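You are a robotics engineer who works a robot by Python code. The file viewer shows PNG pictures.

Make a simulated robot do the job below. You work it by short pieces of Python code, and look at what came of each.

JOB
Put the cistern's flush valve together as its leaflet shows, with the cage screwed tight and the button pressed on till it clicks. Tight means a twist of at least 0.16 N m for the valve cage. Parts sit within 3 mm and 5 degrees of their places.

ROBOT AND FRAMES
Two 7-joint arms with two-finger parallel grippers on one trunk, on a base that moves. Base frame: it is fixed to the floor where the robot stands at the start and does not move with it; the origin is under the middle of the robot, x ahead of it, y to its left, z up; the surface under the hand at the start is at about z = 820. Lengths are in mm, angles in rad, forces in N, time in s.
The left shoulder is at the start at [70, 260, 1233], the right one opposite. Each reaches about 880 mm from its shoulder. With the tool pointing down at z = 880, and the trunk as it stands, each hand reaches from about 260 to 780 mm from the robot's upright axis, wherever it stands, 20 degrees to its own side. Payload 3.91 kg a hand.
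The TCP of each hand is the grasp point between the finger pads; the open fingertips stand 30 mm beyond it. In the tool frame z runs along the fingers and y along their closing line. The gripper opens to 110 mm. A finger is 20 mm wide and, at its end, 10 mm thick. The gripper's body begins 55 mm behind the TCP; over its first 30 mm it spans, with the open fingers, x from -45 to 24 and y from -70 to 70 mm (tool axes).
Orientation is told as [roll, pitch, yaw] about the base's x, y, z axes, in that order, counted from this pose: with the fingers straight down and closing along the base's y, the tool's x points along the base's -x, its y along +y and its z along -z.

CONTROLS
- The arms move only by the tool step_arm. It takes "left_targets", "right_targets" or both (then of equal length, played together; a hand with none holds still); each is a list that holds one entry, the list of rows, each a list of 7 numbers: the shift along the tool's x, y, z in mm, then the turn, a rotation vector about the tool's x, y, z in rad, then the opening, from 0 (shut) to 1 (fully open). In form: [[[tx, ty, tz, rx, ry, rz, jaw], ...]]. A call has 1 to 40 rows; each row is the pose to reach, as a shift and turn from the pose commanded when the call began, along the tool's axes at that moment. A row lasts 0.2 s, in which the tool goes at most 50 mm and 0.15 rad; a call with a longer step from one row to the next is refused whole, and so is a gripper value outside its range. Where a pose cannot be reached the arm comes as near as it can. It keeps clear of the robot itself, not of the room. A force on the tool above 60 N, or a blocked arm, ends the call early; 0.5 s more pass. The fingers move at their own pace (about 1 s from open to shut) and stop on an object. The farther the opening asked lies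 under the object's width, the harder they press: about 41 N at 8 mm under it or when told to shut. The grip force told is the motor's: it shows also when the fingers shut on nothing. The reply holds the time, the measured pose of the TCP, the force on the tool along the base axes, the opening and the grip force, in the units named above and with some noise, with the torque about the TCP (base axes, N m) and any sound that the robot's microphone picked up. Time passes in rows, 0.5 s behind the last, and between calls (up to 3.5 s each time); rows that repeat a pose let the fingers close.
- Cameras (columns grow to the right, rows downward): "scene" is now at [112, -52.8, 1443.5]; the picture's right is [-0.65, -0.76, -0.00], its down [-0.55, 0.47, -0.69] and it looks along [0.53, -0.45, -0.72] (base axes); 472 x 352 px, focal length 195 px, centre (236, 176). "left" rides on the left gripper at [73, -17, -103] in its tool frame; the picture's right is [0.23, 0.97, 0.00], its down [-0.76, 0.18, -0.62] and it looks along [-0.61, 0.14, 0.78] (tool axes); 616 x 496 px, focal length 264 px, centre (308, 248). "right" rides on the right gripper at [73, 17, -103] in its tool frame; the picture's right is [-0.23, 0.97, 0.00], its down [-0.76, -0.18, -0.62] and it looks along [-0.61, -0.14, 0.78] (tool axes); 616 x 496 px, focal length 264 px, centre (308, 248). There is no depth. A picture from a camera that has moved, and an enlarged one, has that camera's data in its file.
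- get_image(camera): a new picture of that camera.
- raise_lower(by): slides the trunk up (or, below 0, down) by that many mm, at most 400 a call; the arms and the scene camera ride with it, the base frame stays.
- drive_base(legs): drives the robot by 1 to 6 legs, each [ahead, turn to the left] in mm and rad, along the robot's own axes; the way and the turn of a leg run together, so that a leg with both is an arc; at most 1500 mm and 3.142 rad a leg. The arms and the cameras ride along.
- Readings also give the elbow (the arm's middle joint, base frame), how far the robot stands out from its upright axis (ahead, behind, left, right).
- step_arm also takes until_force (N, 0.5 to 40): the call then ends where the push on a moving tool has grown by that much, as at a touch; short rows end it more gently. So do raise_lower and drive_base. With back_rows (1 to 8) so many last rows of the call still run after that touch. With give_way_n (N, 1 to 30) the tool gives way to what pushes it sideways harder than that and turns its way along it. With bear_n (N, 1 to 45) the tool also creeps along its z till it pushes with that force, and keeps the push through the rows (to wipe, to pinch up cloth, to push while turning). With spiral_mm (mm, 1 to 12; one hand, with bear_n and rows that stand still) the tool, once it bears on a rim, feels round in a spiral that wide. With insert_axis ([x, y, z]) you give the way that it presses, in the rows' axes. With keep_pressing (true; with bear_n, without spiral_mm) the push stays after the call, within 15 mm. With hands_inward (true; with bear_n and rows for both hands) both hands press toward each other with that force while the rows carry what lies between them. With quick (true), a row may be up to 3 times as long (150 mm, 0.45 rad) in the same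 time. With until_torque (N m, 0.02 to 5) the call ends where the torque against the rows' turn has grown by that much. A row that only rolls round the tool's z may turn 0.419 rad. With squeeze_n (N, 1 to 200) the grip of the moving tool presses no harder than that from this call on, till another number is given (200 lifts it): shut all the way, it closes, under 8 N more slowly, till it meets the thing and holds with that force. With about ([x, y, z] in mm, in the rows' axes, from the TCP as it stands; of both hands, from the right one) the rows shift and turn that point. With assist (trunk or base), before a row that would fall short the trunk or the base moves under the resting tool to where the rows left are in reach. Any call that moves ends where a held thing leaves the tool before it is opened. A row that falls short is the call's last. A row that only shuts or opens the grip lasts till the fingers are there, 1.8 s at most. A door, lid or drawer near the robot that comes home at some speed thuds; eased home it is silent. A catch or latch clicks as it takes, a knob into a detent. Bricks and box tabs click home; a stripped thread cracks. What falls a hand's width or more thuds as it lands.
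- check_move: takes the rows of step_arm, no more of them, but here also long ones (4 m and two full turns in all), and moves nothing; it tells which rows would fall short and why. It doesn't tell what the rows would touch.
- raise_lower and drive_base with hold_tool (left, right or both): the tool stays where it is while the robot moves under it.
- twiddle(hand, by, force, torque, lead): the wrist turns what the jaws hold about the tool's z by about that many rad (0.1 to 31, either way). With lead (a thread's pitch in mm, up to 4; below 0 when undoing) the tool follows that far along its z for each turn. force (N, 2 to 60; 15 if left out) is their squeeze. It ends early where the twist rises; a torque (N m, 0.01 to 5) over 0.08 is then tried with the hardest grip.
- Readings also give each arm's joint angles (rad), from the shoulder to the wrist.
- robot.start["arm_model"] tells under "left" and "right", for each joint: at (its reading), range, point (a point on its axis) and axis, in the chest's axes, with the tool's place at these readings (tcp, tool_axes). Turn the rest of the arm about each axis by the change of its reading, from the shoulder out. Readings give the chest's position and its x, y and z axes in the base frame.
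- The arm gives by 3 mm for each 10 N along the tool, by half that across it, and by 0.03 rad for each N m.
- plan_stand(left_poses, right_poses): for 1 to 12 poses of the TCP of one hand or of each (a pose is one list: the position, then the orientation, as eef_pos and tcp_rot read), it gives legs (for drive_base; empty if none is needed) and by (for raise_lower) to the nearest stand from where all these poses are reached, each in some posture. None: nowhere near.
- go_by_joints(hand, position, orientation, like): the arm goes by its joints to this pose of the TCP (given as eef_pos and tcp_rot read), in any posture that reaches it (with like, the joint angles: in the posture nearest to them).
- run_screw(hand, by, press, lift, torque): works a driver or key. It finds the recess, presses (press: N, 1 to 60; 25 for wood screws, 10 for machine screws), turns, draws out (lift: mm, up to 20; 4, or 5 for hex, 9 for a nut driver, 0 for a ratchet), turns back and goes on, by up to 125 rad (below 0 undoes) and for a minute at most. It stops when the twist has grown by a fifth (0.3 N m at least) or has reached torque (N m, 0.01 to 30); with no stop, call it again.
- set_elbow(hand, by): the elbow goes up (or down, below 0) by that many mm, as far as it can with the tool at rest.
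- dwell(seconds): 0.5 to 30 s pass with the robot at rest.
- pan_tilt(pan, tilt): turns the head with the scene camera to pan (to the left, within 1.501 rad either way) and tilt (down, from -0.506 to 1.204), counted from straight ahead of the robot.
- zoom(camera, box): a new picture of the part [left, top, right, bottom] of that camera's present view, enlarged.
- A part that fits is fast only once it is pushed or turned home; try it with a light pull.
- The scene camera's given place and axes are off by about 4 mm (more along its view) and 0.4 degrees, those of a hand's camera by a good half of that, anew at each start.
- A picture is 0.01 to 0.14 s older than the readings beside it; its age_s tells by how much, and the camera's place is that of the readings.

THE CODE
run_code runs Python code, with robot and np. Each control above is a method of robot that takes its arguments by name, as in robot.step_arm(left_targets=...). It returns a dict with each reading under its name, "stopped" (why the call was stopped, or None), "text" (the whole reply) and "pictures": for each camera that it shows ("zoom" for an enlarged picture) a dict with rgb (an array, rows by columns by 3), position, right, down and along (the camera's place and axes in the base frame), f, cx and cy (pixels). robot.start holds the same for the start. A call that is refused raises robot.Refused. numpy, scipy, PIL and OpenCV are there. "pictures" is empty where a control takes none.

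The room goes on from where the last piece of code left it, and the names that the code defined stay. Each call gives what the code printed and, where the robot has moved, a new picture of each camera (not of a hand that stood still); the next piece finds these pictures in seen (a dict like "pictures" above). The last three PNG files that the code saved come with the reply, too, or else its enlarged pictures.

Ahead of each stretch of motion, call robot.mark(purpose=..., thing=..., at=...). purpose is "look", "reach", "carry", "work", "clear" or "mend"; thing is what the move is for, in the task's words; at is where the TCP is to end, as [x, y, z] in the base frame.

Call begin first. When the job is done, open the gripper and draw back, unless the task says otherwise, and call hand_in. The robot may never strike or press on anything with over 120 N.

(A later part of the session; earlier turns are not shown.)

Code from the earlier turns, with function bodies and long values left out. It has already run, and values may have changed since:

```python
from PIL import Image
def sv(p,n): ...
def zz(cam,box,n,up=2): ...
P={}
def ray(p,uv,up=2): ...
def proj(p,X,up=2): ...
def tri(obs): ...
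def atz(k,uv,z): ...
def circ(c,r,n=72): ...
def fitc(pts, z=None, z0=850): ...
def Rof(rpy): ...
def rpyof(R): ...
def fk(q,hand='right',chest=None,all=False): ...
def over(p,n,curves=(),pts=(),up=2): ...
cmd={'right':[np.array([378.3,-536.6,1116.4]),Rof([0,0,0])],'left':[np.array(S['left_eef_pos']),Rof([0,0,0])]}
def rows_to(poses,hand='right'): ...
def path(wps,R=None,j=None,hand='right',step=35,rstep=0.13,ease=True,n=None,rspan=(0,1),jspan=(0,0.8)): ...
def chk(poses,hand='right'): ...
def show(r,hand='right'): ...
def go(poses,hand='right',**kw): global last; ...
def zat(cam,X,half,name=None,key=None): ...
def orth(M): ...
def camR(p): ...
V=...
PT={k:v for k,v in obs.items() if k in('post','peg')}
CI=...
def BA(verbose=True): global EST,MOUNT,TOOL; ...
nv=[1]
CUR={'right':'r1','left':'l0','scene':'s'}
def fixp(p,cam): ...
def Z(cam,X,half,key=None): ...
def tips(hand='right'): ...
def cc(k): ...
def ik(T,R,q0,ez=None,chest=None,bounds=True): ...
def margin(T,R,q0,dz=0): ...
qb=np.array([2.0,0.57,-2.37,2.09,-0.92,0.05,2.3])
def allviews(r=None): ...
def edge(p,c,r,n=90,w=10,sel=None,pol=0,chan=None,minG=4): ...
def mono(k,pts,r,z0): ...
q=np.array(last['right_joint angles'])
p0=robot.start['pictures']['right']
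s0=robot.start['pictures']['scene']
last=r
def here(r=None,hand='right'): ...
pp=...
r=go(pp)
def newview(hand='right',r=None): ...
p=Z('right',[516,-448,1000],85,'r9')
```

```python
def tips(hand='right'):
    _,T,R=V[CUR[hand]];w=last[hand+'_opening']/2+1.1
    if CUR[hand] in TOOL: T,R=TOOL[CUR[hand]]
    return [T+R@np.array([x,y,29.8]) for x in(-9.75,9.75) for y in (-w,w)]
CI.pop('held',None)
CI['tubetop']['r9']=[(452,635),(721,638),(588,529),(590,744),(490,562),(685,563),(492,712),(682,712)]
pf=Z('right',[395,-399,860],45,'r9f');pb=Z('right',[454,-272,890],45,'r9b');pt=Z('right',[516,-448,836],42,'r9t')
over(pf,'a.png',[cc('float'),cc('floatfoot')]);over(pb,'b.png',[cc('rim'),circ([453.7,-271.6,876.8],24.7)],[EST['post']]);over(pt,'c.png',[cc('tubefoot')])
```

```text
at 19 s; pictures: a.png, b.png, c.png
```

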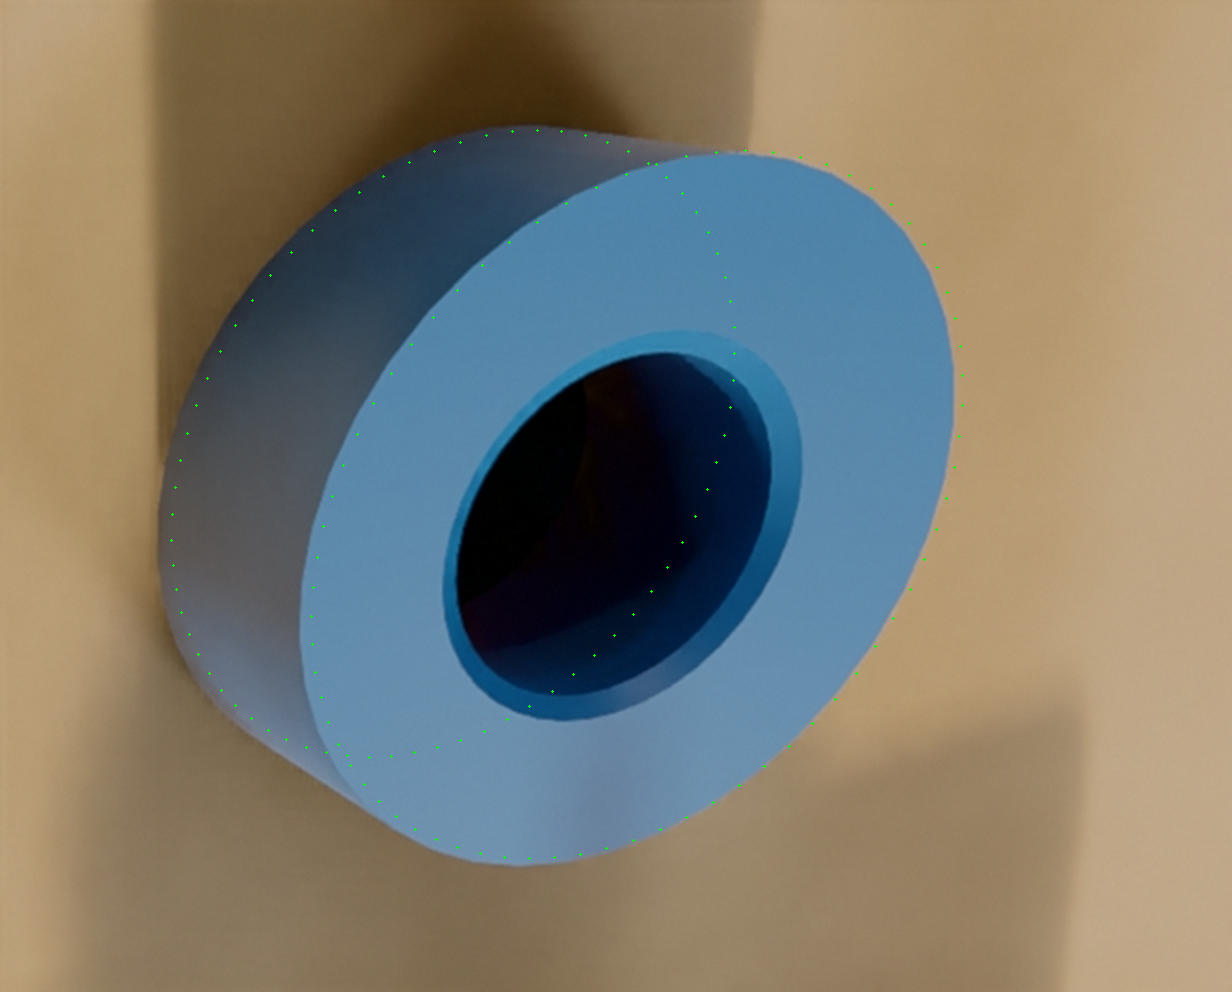

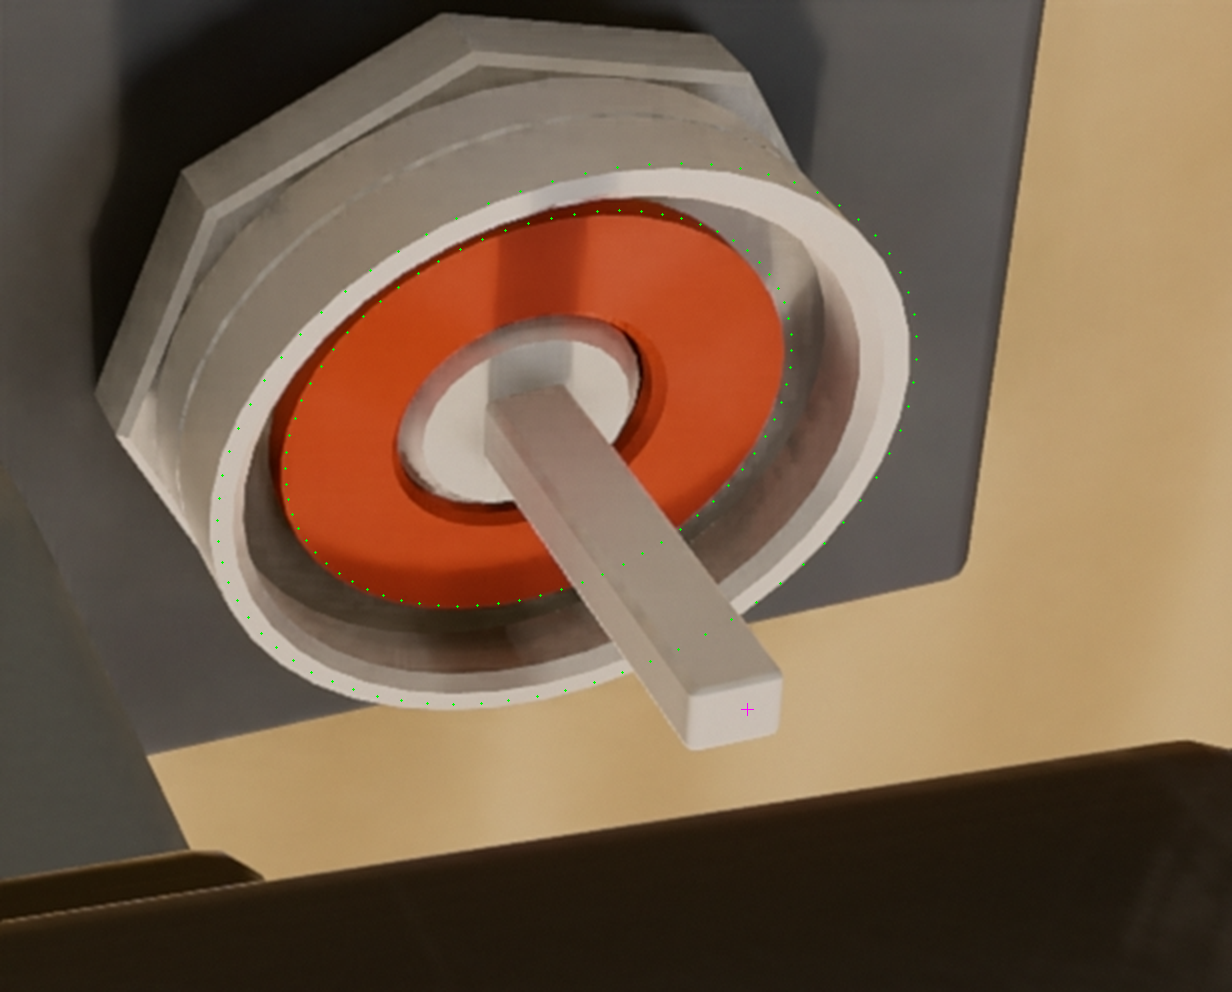

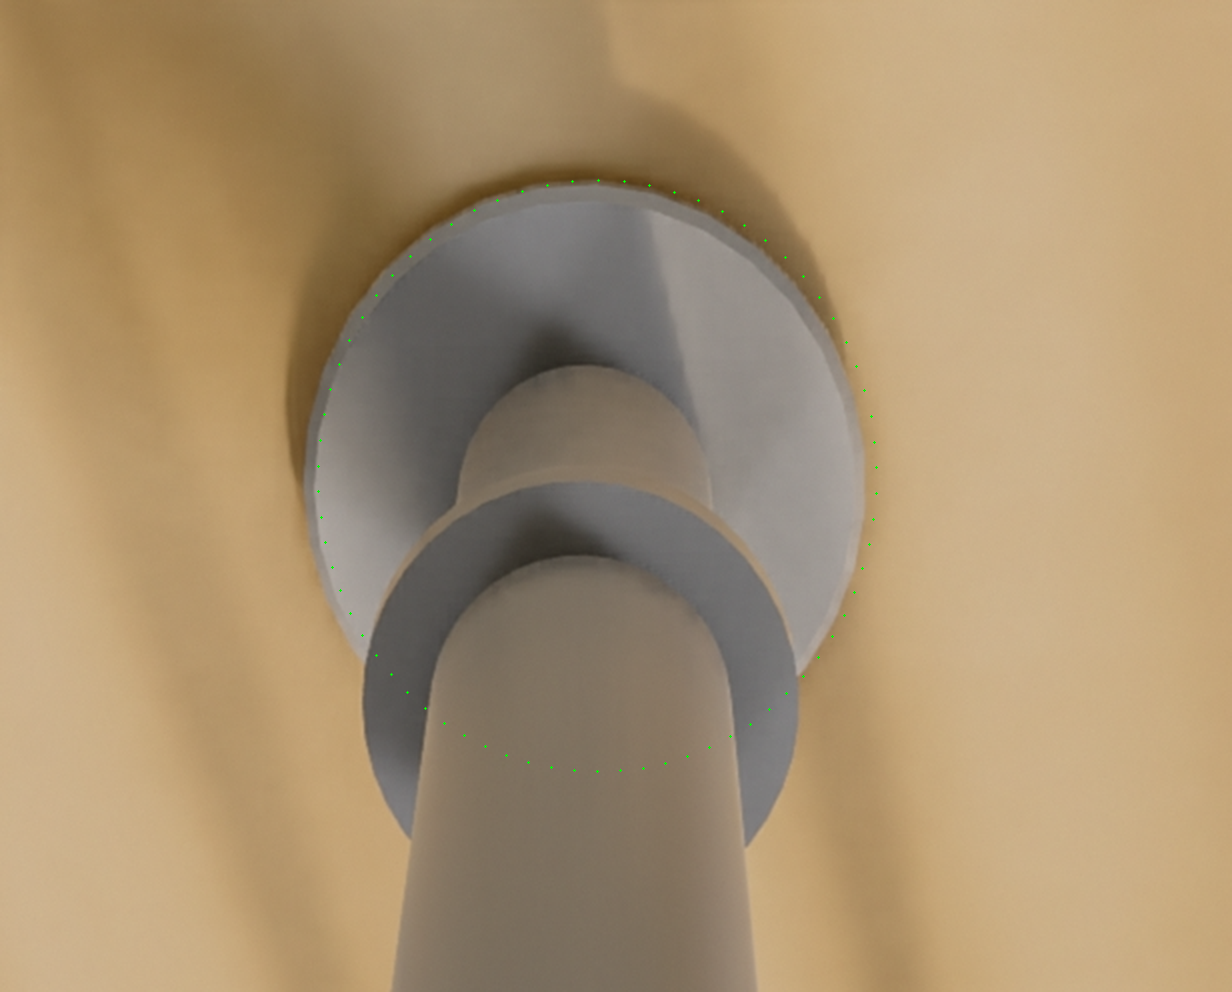

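```python
CI['float']['r9f']=edge(pf,EST['float'][:3],23.4,w=9,minG=3)
CI['float']['r4f']=edge(P['r4f'],EST['float'][:3],23.4,w=6,minG=3)
CI['rim']['r9b']=[(209,520),(909,350),(450,710),(690,168),(300,335),(790,572),(280,662),(840,214),(500,200)]
CI['tubefoot']['r9t']=[(305,485),(865,485),(585,182),(385,272),(790,275),(345,635),(820,643)]
PT['post'].append(('r9b',(735,712)))
for v in list(V):
    if v not in [p.get('v') for k,p in P.items() if k in ('r_base','l_base','s_base','r1_seal','r2_seal','r4','r9')]+list(CUR.values()): V.pop(v)
BA();T9=TOOL[CUR['right']][0];print(T9)
print('tube in',fitc({'r9':[(485,635),(689,636),(588,555),(588,716)]},z=1022.5))
d=EST['tubetop'][:2]-T9[:2];print(d)
assert np.linalg.norm(d)<2.5
Rs=cmd['right'][1];g=cmd['right'][0]+[d[0],d[1],0]
r=go([(g,Rs,32/110),(g,Rs,0)],squeeze_n=20);allviews()
p=Z('right',[516,-448,960],95,'r10');over(p,'a.png',[cc('tubetop'),cc('tubefoot')],tips())
```

```text
mright [ 1.03  0.12 -0.35 -2.1   2.67 -4.77] sd [0.45 0.29 0.82] rms 0.84
mleft [-1.1   1.7   3.65  1.7   1.43 -0.7 ] sd [1.1  1.19 1.34] rms 1.05
mscene [ 0.65 -0.71 -3.49  1.97  2.35 -0.36] sd [1.46 1.46 1.55] rms 0.43
vr0 [ 0.16 -1.37  0.1  -0.48 -0.37  1.2 ] sd [0.38 0.46 0.38] rms 1.25
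vl0 [ 0.09  0.12 -0.19 -0.01  0.17  0.12] sd [0.49 0.5  0.52] rms 0.21
vs [ 0. -0. -0. -0.  0. -0.] sd [0.05 0.05 0.05] rms 0.01
vr1 [-0.35  0.17  0.28  0.37 -0.15 -0.48] sd [0.33 0.37 0.37] rms 0.47
vr2 [ 0.12  0.51  0.16  0.13 -0.04 -0.11] sd [0.35 0.39 0.43] rms 0.46
vr4 [ 0.24 -0.11  0.02  0.08 -0.1  -0.72] sd [0.4  0.37 0.37] rms 0.37
vrv15 [-0.3   0.07 -0.35 -0.28  0.05  0.59] sd [0.38 0.42 0.34] rms 0.47
vlv16 [ 0. -0.  0.  0. -0.  0.] sd [0.5 0.5 0.5] rms 0.0
vs17 [ 0.  0. -0.  0. -0.  0.] sd [0.05 0.05 0.05] rms 0.0
post [ 454.23 -271.57  922.16] sd [0.48 0.41 0.95] rms 0.32
peg [ 321.01 -465.49  845.66] sd [0.51 0.47 1.13] rms 0.66
button [ 399.3  -493.14  853.86] sd [0.7  0.5  1.19] rms 0.86
seal [ 320.87 -465.9   842.57   24.75] sd [0.47 0.41 0.98] rms 0.8
float [ 395.89 -399.29  868.1    23.48] sd [0.43 0.32 0.91] rms 0.19
floatfoot [ 395.95 -399.18  832.21   23.12] sd [0.44 0.35 1.08] rms 0.81
rim [ 454.26 -271.53  882.23   33.55] sd [0.47 0.39 0.94] rms 1.08
floor [ 454.3  -271.41  873.11   29.78] sd [0.48 0.42 1.01] rms 1.71
hole [ 454.21 -271.48  872.8    18.78] sd [0.48 0.39 0.97] rms 1.29
cagetop [ 598.8  -295.8   973.14   29.19] sd [0.81 0.63 1.  ] rms 0.49
cagefoot [ 598.9  -295.73  832.22   29.32] sd [0.81 0.61 1.09] rms 1.1
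tubefoot [ 516.86 -448.74  835.61   24.41] sd [0.54 0.37 1.04] rms 0.59
tubetop [ 516.86 -448.69 1022.75   10.91] sd [0.53 0.38 0.87] rms 0.67
fw [ 9.71 29.8   0.97] sd [0.16 0.5  0.28] rms 1.19
fg [-0.37 -0.47 -0.5  -0.69 -0.95 -0.24 -0.36  0.38  0.11 -0.13  0.04 -0.19
 -0.01 -0.42 -0.04 -0.15 -0.25 -0.21 -0.04 -0.14  0.08 -0.12 -0.14 -0.01
 -1.05 -0.8  -1.89 -0.47]
[ 515.68 -447.75 1019.78]
tube in (array([ 516.74, -448.84,    8.28]), 0.05784776853510817)
[ 1.18 -0.94]
t 20.8 stopped None | pos [516.2, -449.3, 1019.8] rot [0.0, -0.001, 1.1] F [-0.7, -0.3, 0.4] Tq [-0.03, -0.03, 0.01] open 20.9 grip 17.1 q [-0.918, 2.36, 0.536, 1.714, -0.977, 0.367, 1.278] chest [0.8, -0.4, 1244.2]
   right joints allow a turn about the tool's z of : [1.745, -4.363]
at 21 s; pictures: scene, right, a.png
```

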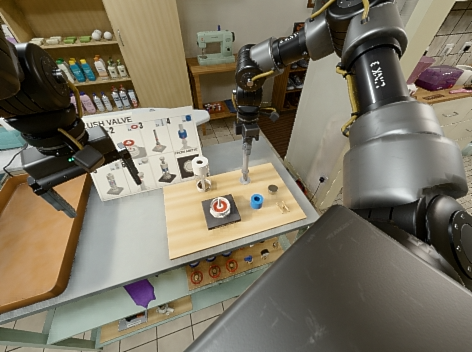

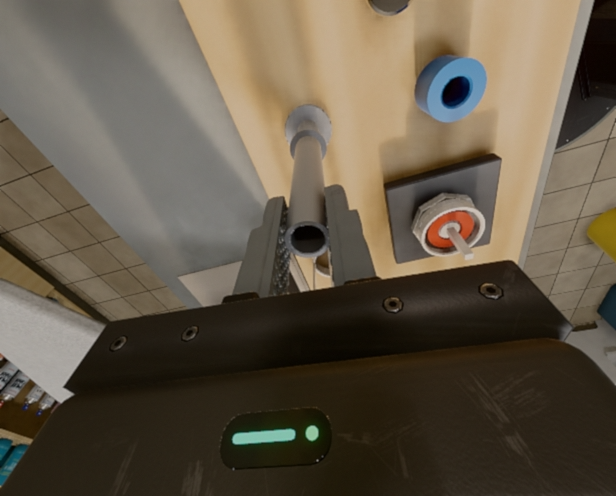

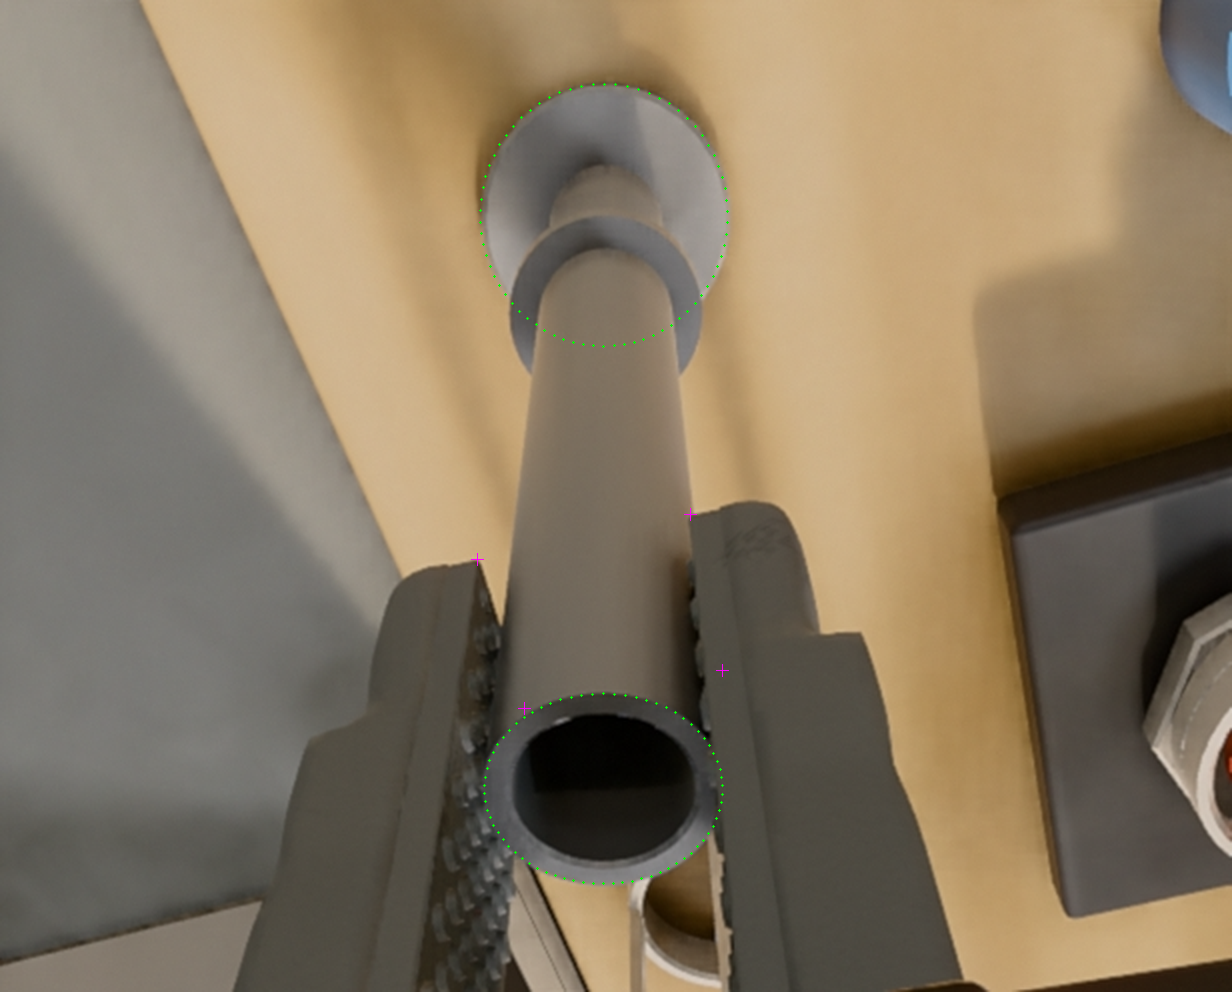

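```python
robot.mark(purpose='carry',thing='overflow tube',at=[454,-271.5,1064])
off=cmd['right'][0][:2]-EST['tubetop'][:2];print(off)
B=np.array([454.25,-271.5])
pp=path([[*cmd['right'][0][:2],1140],[*(B+off),1160],[*(B+off),1120]],R=Rof([0,0,1.7]),step=24,rspan=(0.1,0.9))
for p_,_,_ in pp: print(p_,round(np.linalg.norm(p_[:2]-B)),round(p_[2]-187.6))
t=robot.check_move(right_targets=[rows_to(pp+[(np.array([*(B+off),1060]),pp[-1][1],0)])])['text'];print(t)
if t.startswith('every'):
    r=go(pp);allviews();T=here();print(T)
    cs=[circ([*B,T[2]-184.2],24.41),cc('rim')]
    over(Z('right',[454,-272,920],50,'r11'),'a.png',cs)
    over(Z('scene',[454,-272,920],29,'s11'),'b.png',cs)
    over(Z('left',[454,-272,915],55,'l11'),'c.png',cs)
```

```text
[ 0.62 -0.25]
[ 517.48 -448.94 1031.5 ] 188 844
[ 517.48 -448.94 1054.51] 188 867
[ 517.21 -448.17 1077.49] 188 890
[ 515.9  -444.47 1100.12] 184 913
[ 512.29 -434.25 1120.25] 173 933
[ 506.22 -417.06 1134.06] 155 946
[ 499.11 -396.96 1142.6 ] 133 955
[ 491.65 -375.84 1147.8 ] 111 960
[ 484.05 -354.33 1150.67] 88 963
[ 476.41 -332.71 1152.55] 65 965
[ 468.75 -311.03 1153.35] 42 966
[ 461.11 -289.42 1151.83] 19 964
[ 455.2  -272.67 1139.47] 2 952
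[ 454.87 -271.75 1125.75] 1 938
[ 454.87 -271.75 1120.  ] 1 932
every row is in reach
t 24.3 stopped None | pos [454.6, -272.6, 1121.2] rot [0.0, -0.001, 1.7] F [-0.5, 0.2, -0.9] Tq [0.02, 0.02, -0.01] open 20.9 grip 16.8 q [-0.777, 2.531, 0.899, 2.112, -1.11, 0.456, 1.26] chest [0.4, -0.6, 1242.1]
   right joints allow a turn about the tool's z of : [1.745, -4.189]
[ 454.46 -272.86 1120.99]
at 24 s; pictures: scene, right, a.png, b.png, c.png
```

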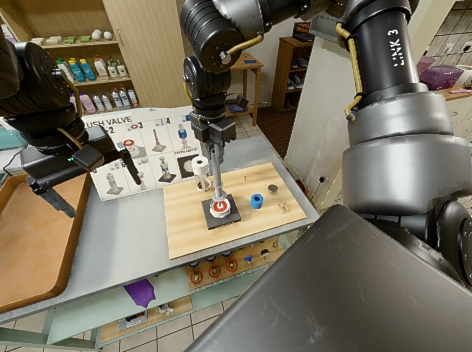

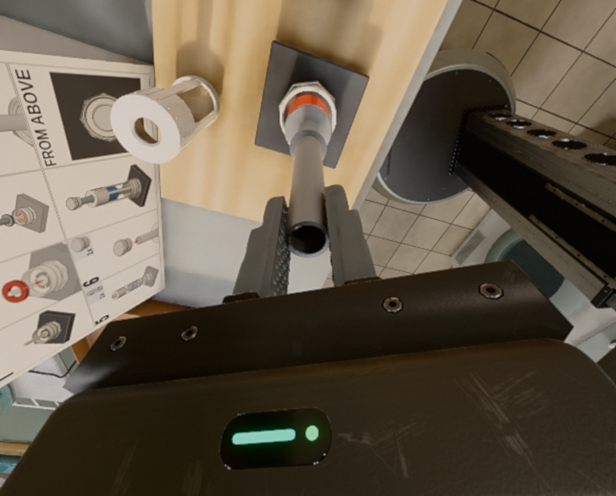

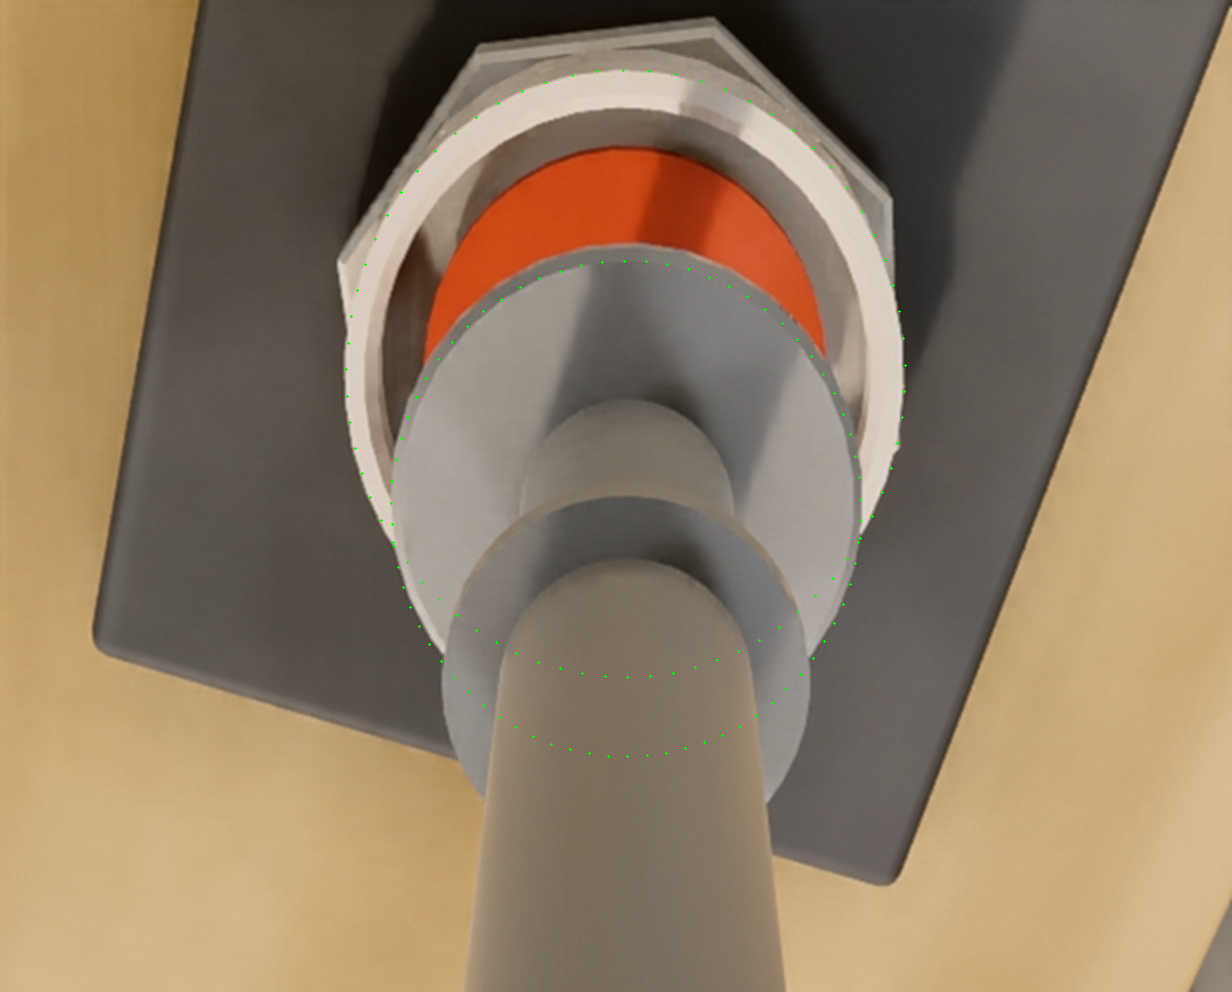

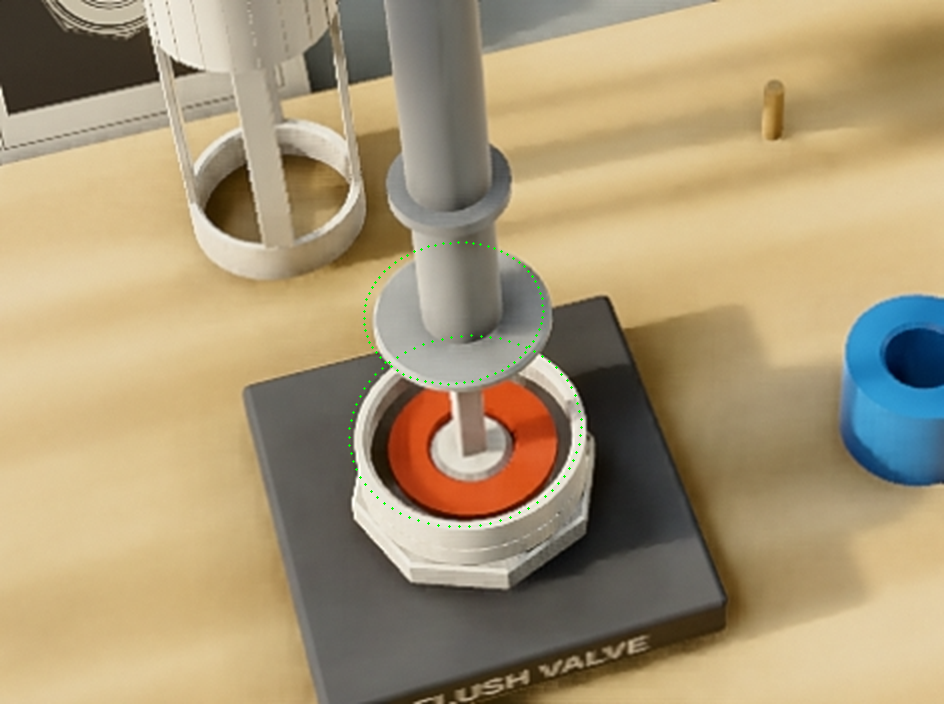

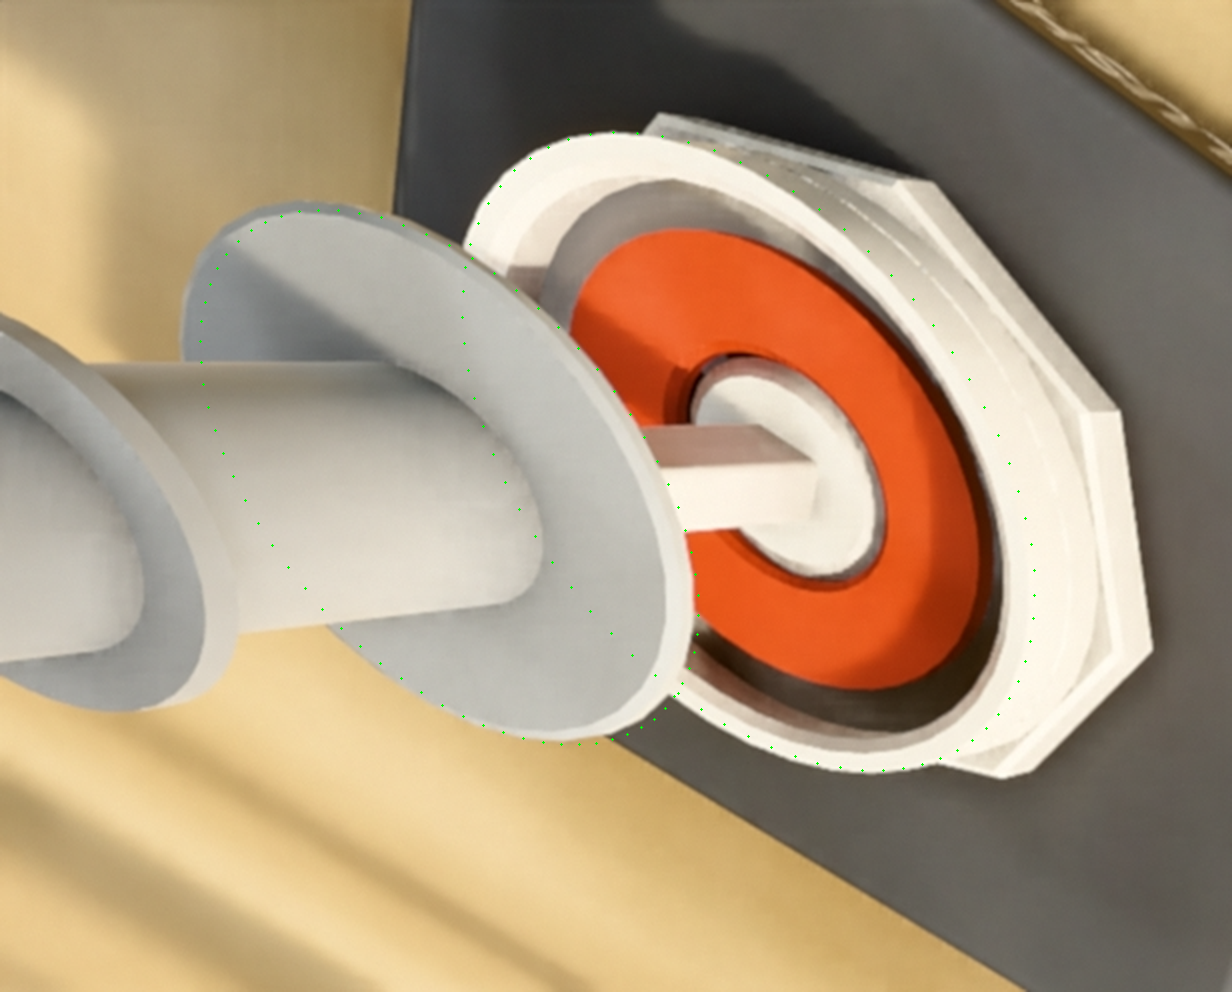

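```python
p=robot.zoom(camera='right',box=[0,170,240,380])['pictures']['zoom'];Image.fromarray(p['rgb']).rotate(-90,expand=True).resize((992,1232),Image.LANCZOS).save('a.png')
p=robot.zoom(camera='right',box=[0,60,200,240])['pictures']['zoom'];Image.fromarray(p['rgb']).rotate(-90,expand=True).resize((992,1232),Image.LANCZOS).save('b.png')
over(Z('right',[599,-296,930],55,'r11c'),'c.png',[cc('cagetop'),cc('cagefoot')])
```

```text
at 24 s; pictures: a.png, b.png, c.png
```

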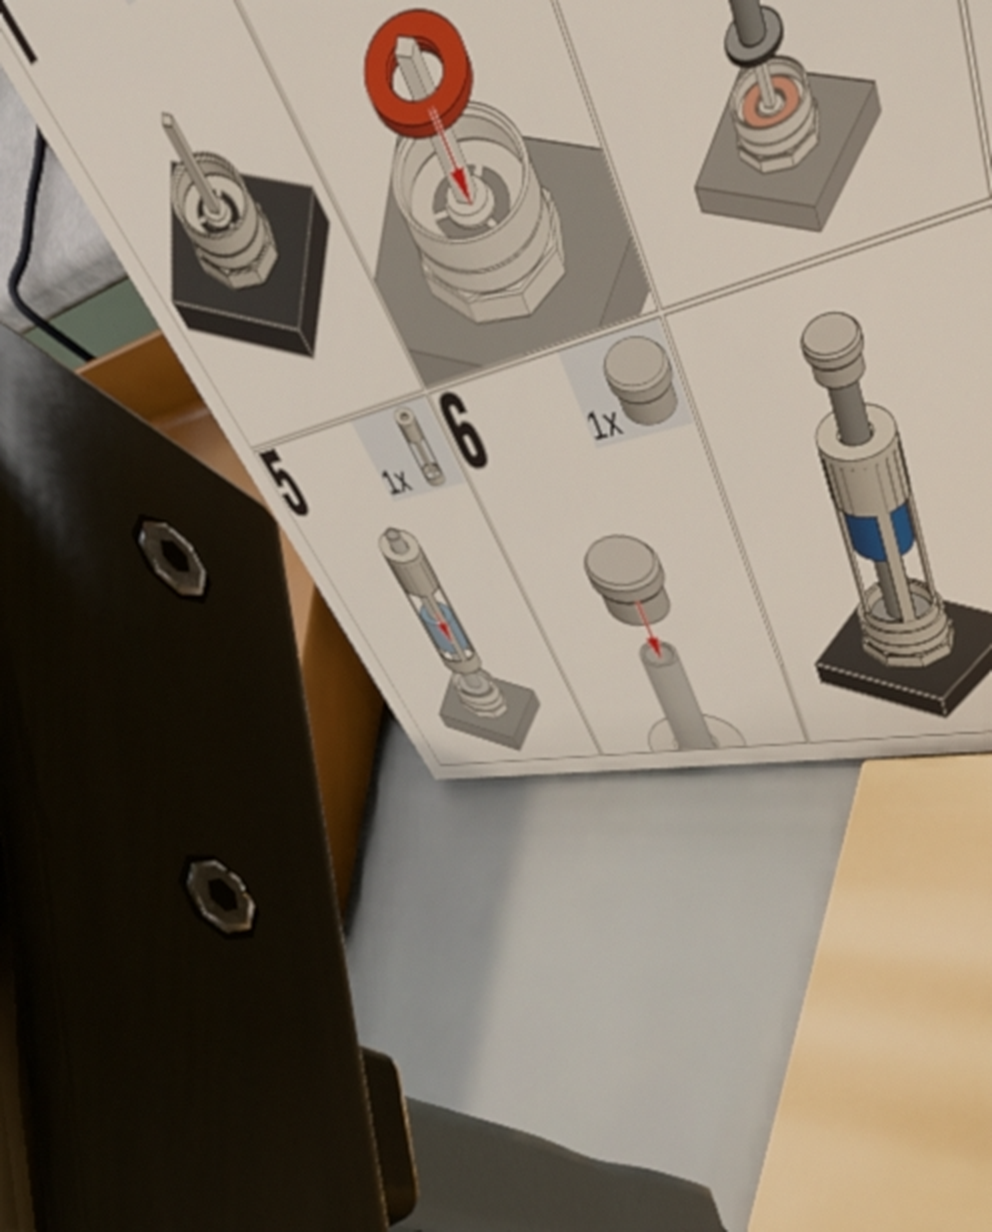

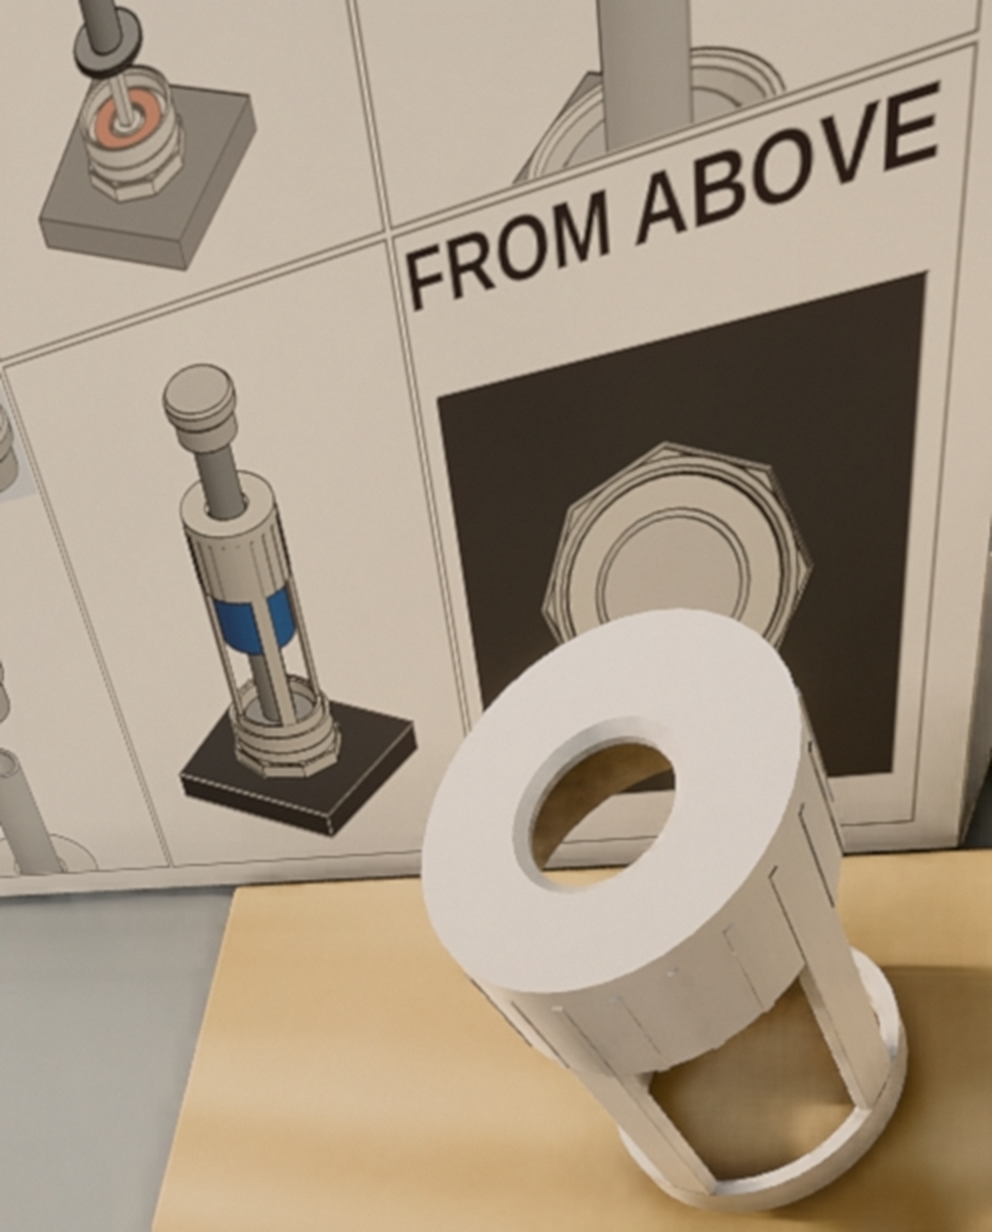

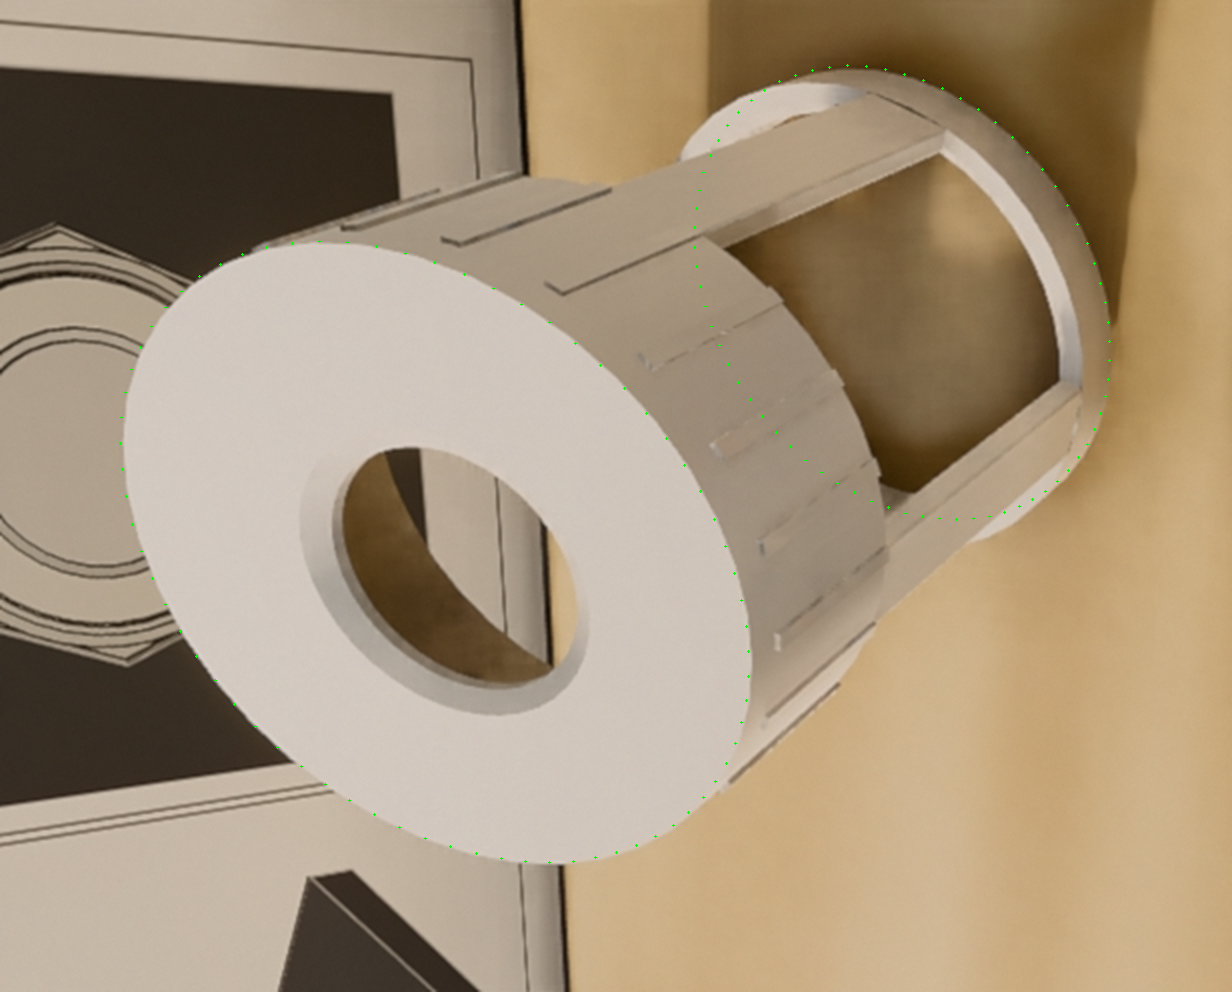

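```python
print('cage hole',fitc({'r11c':[(333,520),(412,447),(577,610),(500,688),(390,640),(520,497)]},z=971))
Rs=cmd['right'][1];g=cmd['right'][0]+[0.1,1.3,0]
pp=[(np.array([g[0],g[1],z]),Rs,0) for z in list(np.arange(1117,1068,-5.))+[1068,1065,1063,1061.5,1060,1058.5]]
r=go(pp,until_force=4);allviews();T=here();print(T)
cs=[circ([*B,879.6],24.41),cc('rim'),circ([*B,1066.7],10.9)]
over(Z('right',[454,-272,900],50,'r12'),'a.png',cs)
over(Z('scene',[454,-272,900],29,'s12'),'b.png',cs)
over(Z('left',[454,-272,890],50,'l12'),'c.png',cs)
```

```text
cage hole (array([ 598.67, -295.69,   11.44]), 0.04851849729287046)
t 25.9 stopped stopped in row 5 (right hand): the force on the tool changed by as much as was asked; the commanded pose now lies on the row's line, as far along as the tool got | pos [453.8, -271.0, 1106.4] rot [0.002, -0.001, 1.7] F [0.0, -1.0, 1.4] Tq [-0.02, 0.01, 0.01] open 20.9 grip 16.8 q [-0.805, 2.534, 0.888, 2.121, -1.089, 0.422, 1.271] chest [0.7, -1.0, 1242.0]
   right joints allow a turn about the tool's z of : [1.745, -4.189]
   stopped in row 5 (right hand) : the force on the tool changed by as much as was asked; the commanded pose now lies on the row's line, as far along as the tool got
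[ 454.14 -271.53 1106.34]
at 26 s; pictures: scene, right, a.png, b.png, c.png
```

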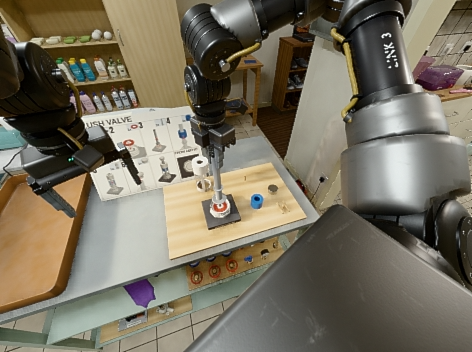

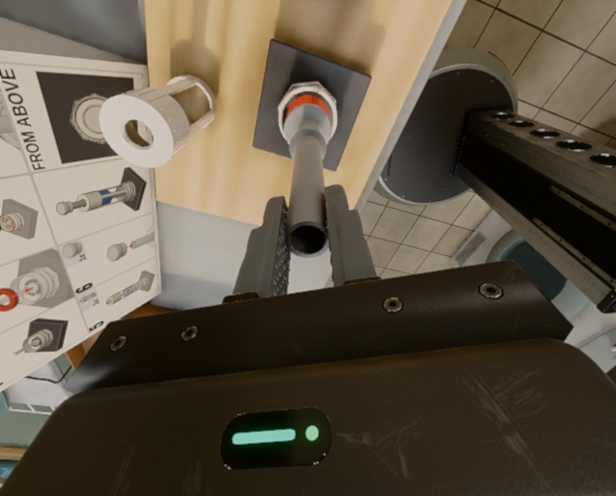

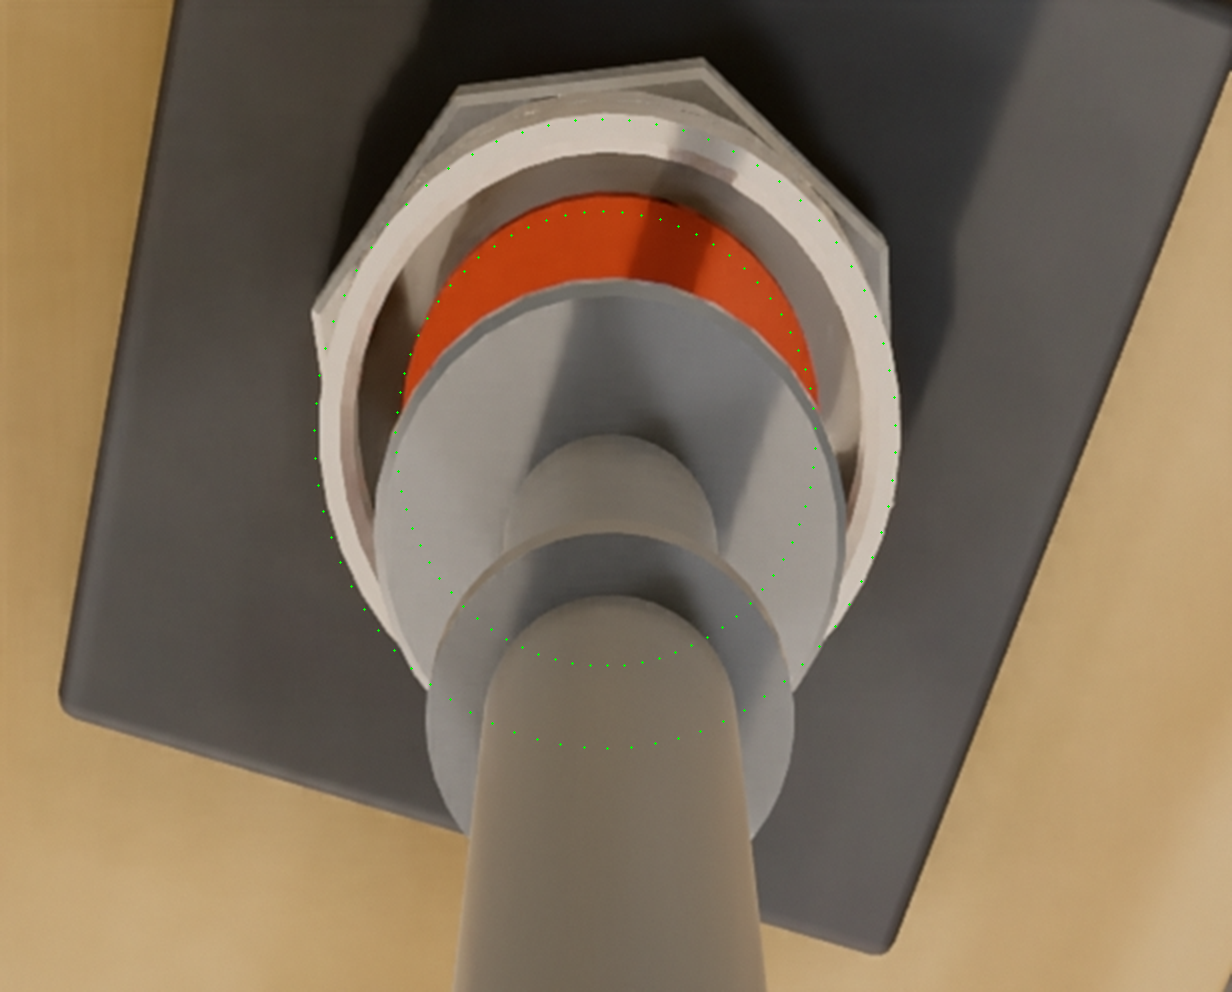

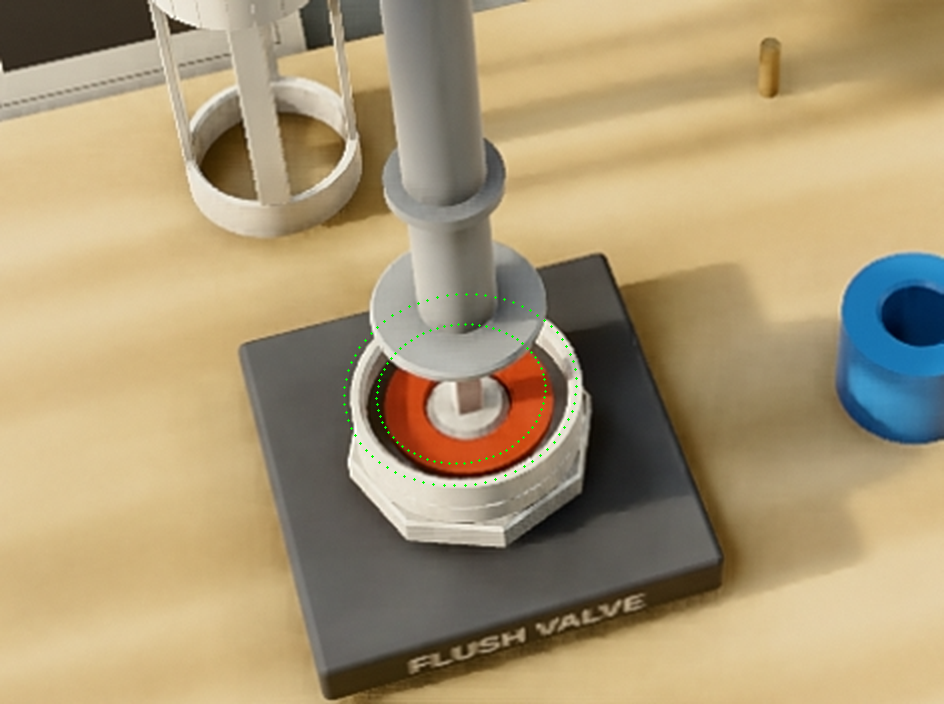

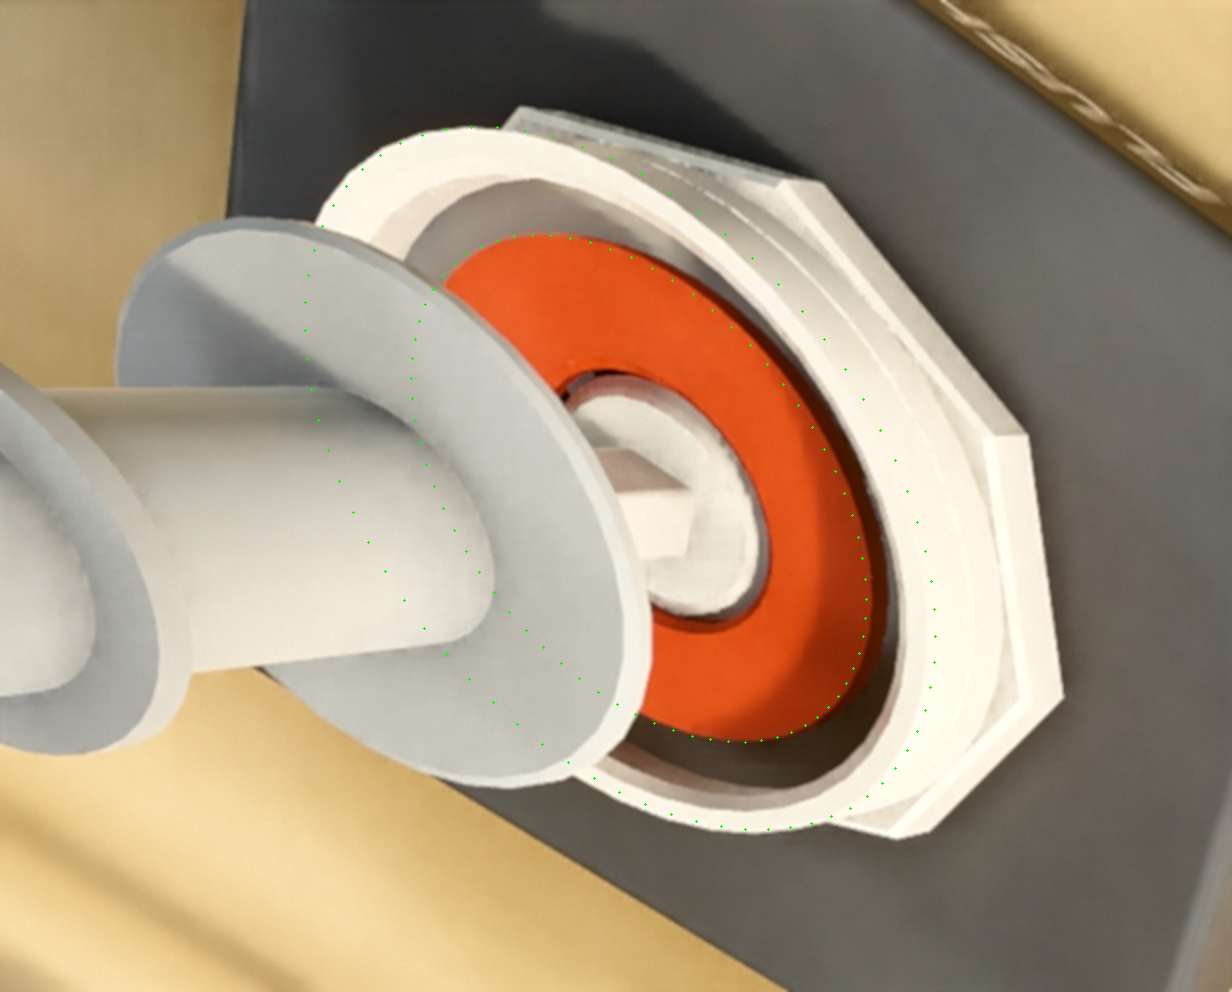

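```python
T12=here()
p=Z('right',T12+[0,0,3],42,'r12b')
def bright(p,n,box=None,g=0.45,hi=90,up=4):
    a=p['rgb'].astype(float)
    if box: a=a[box[1]//2:box[3]//2,box[0]//2:box[2]//2]
    a=(np.clip(a/hi,0,1)**g*255).astype('uint8');im=Image.fromarray(a);im.resize((im.width*up,im.height*up),Image.LANCZOS).save(n)
bright(p,'a.png',up=2);bright(P['r9'],'b.png',(430,510,750,760),up=6);bright(P['r10'],'c.png',(460,670,750,900),up=6)
```

```text
at 26 s; pictures: a.png, b.png, c.png
```

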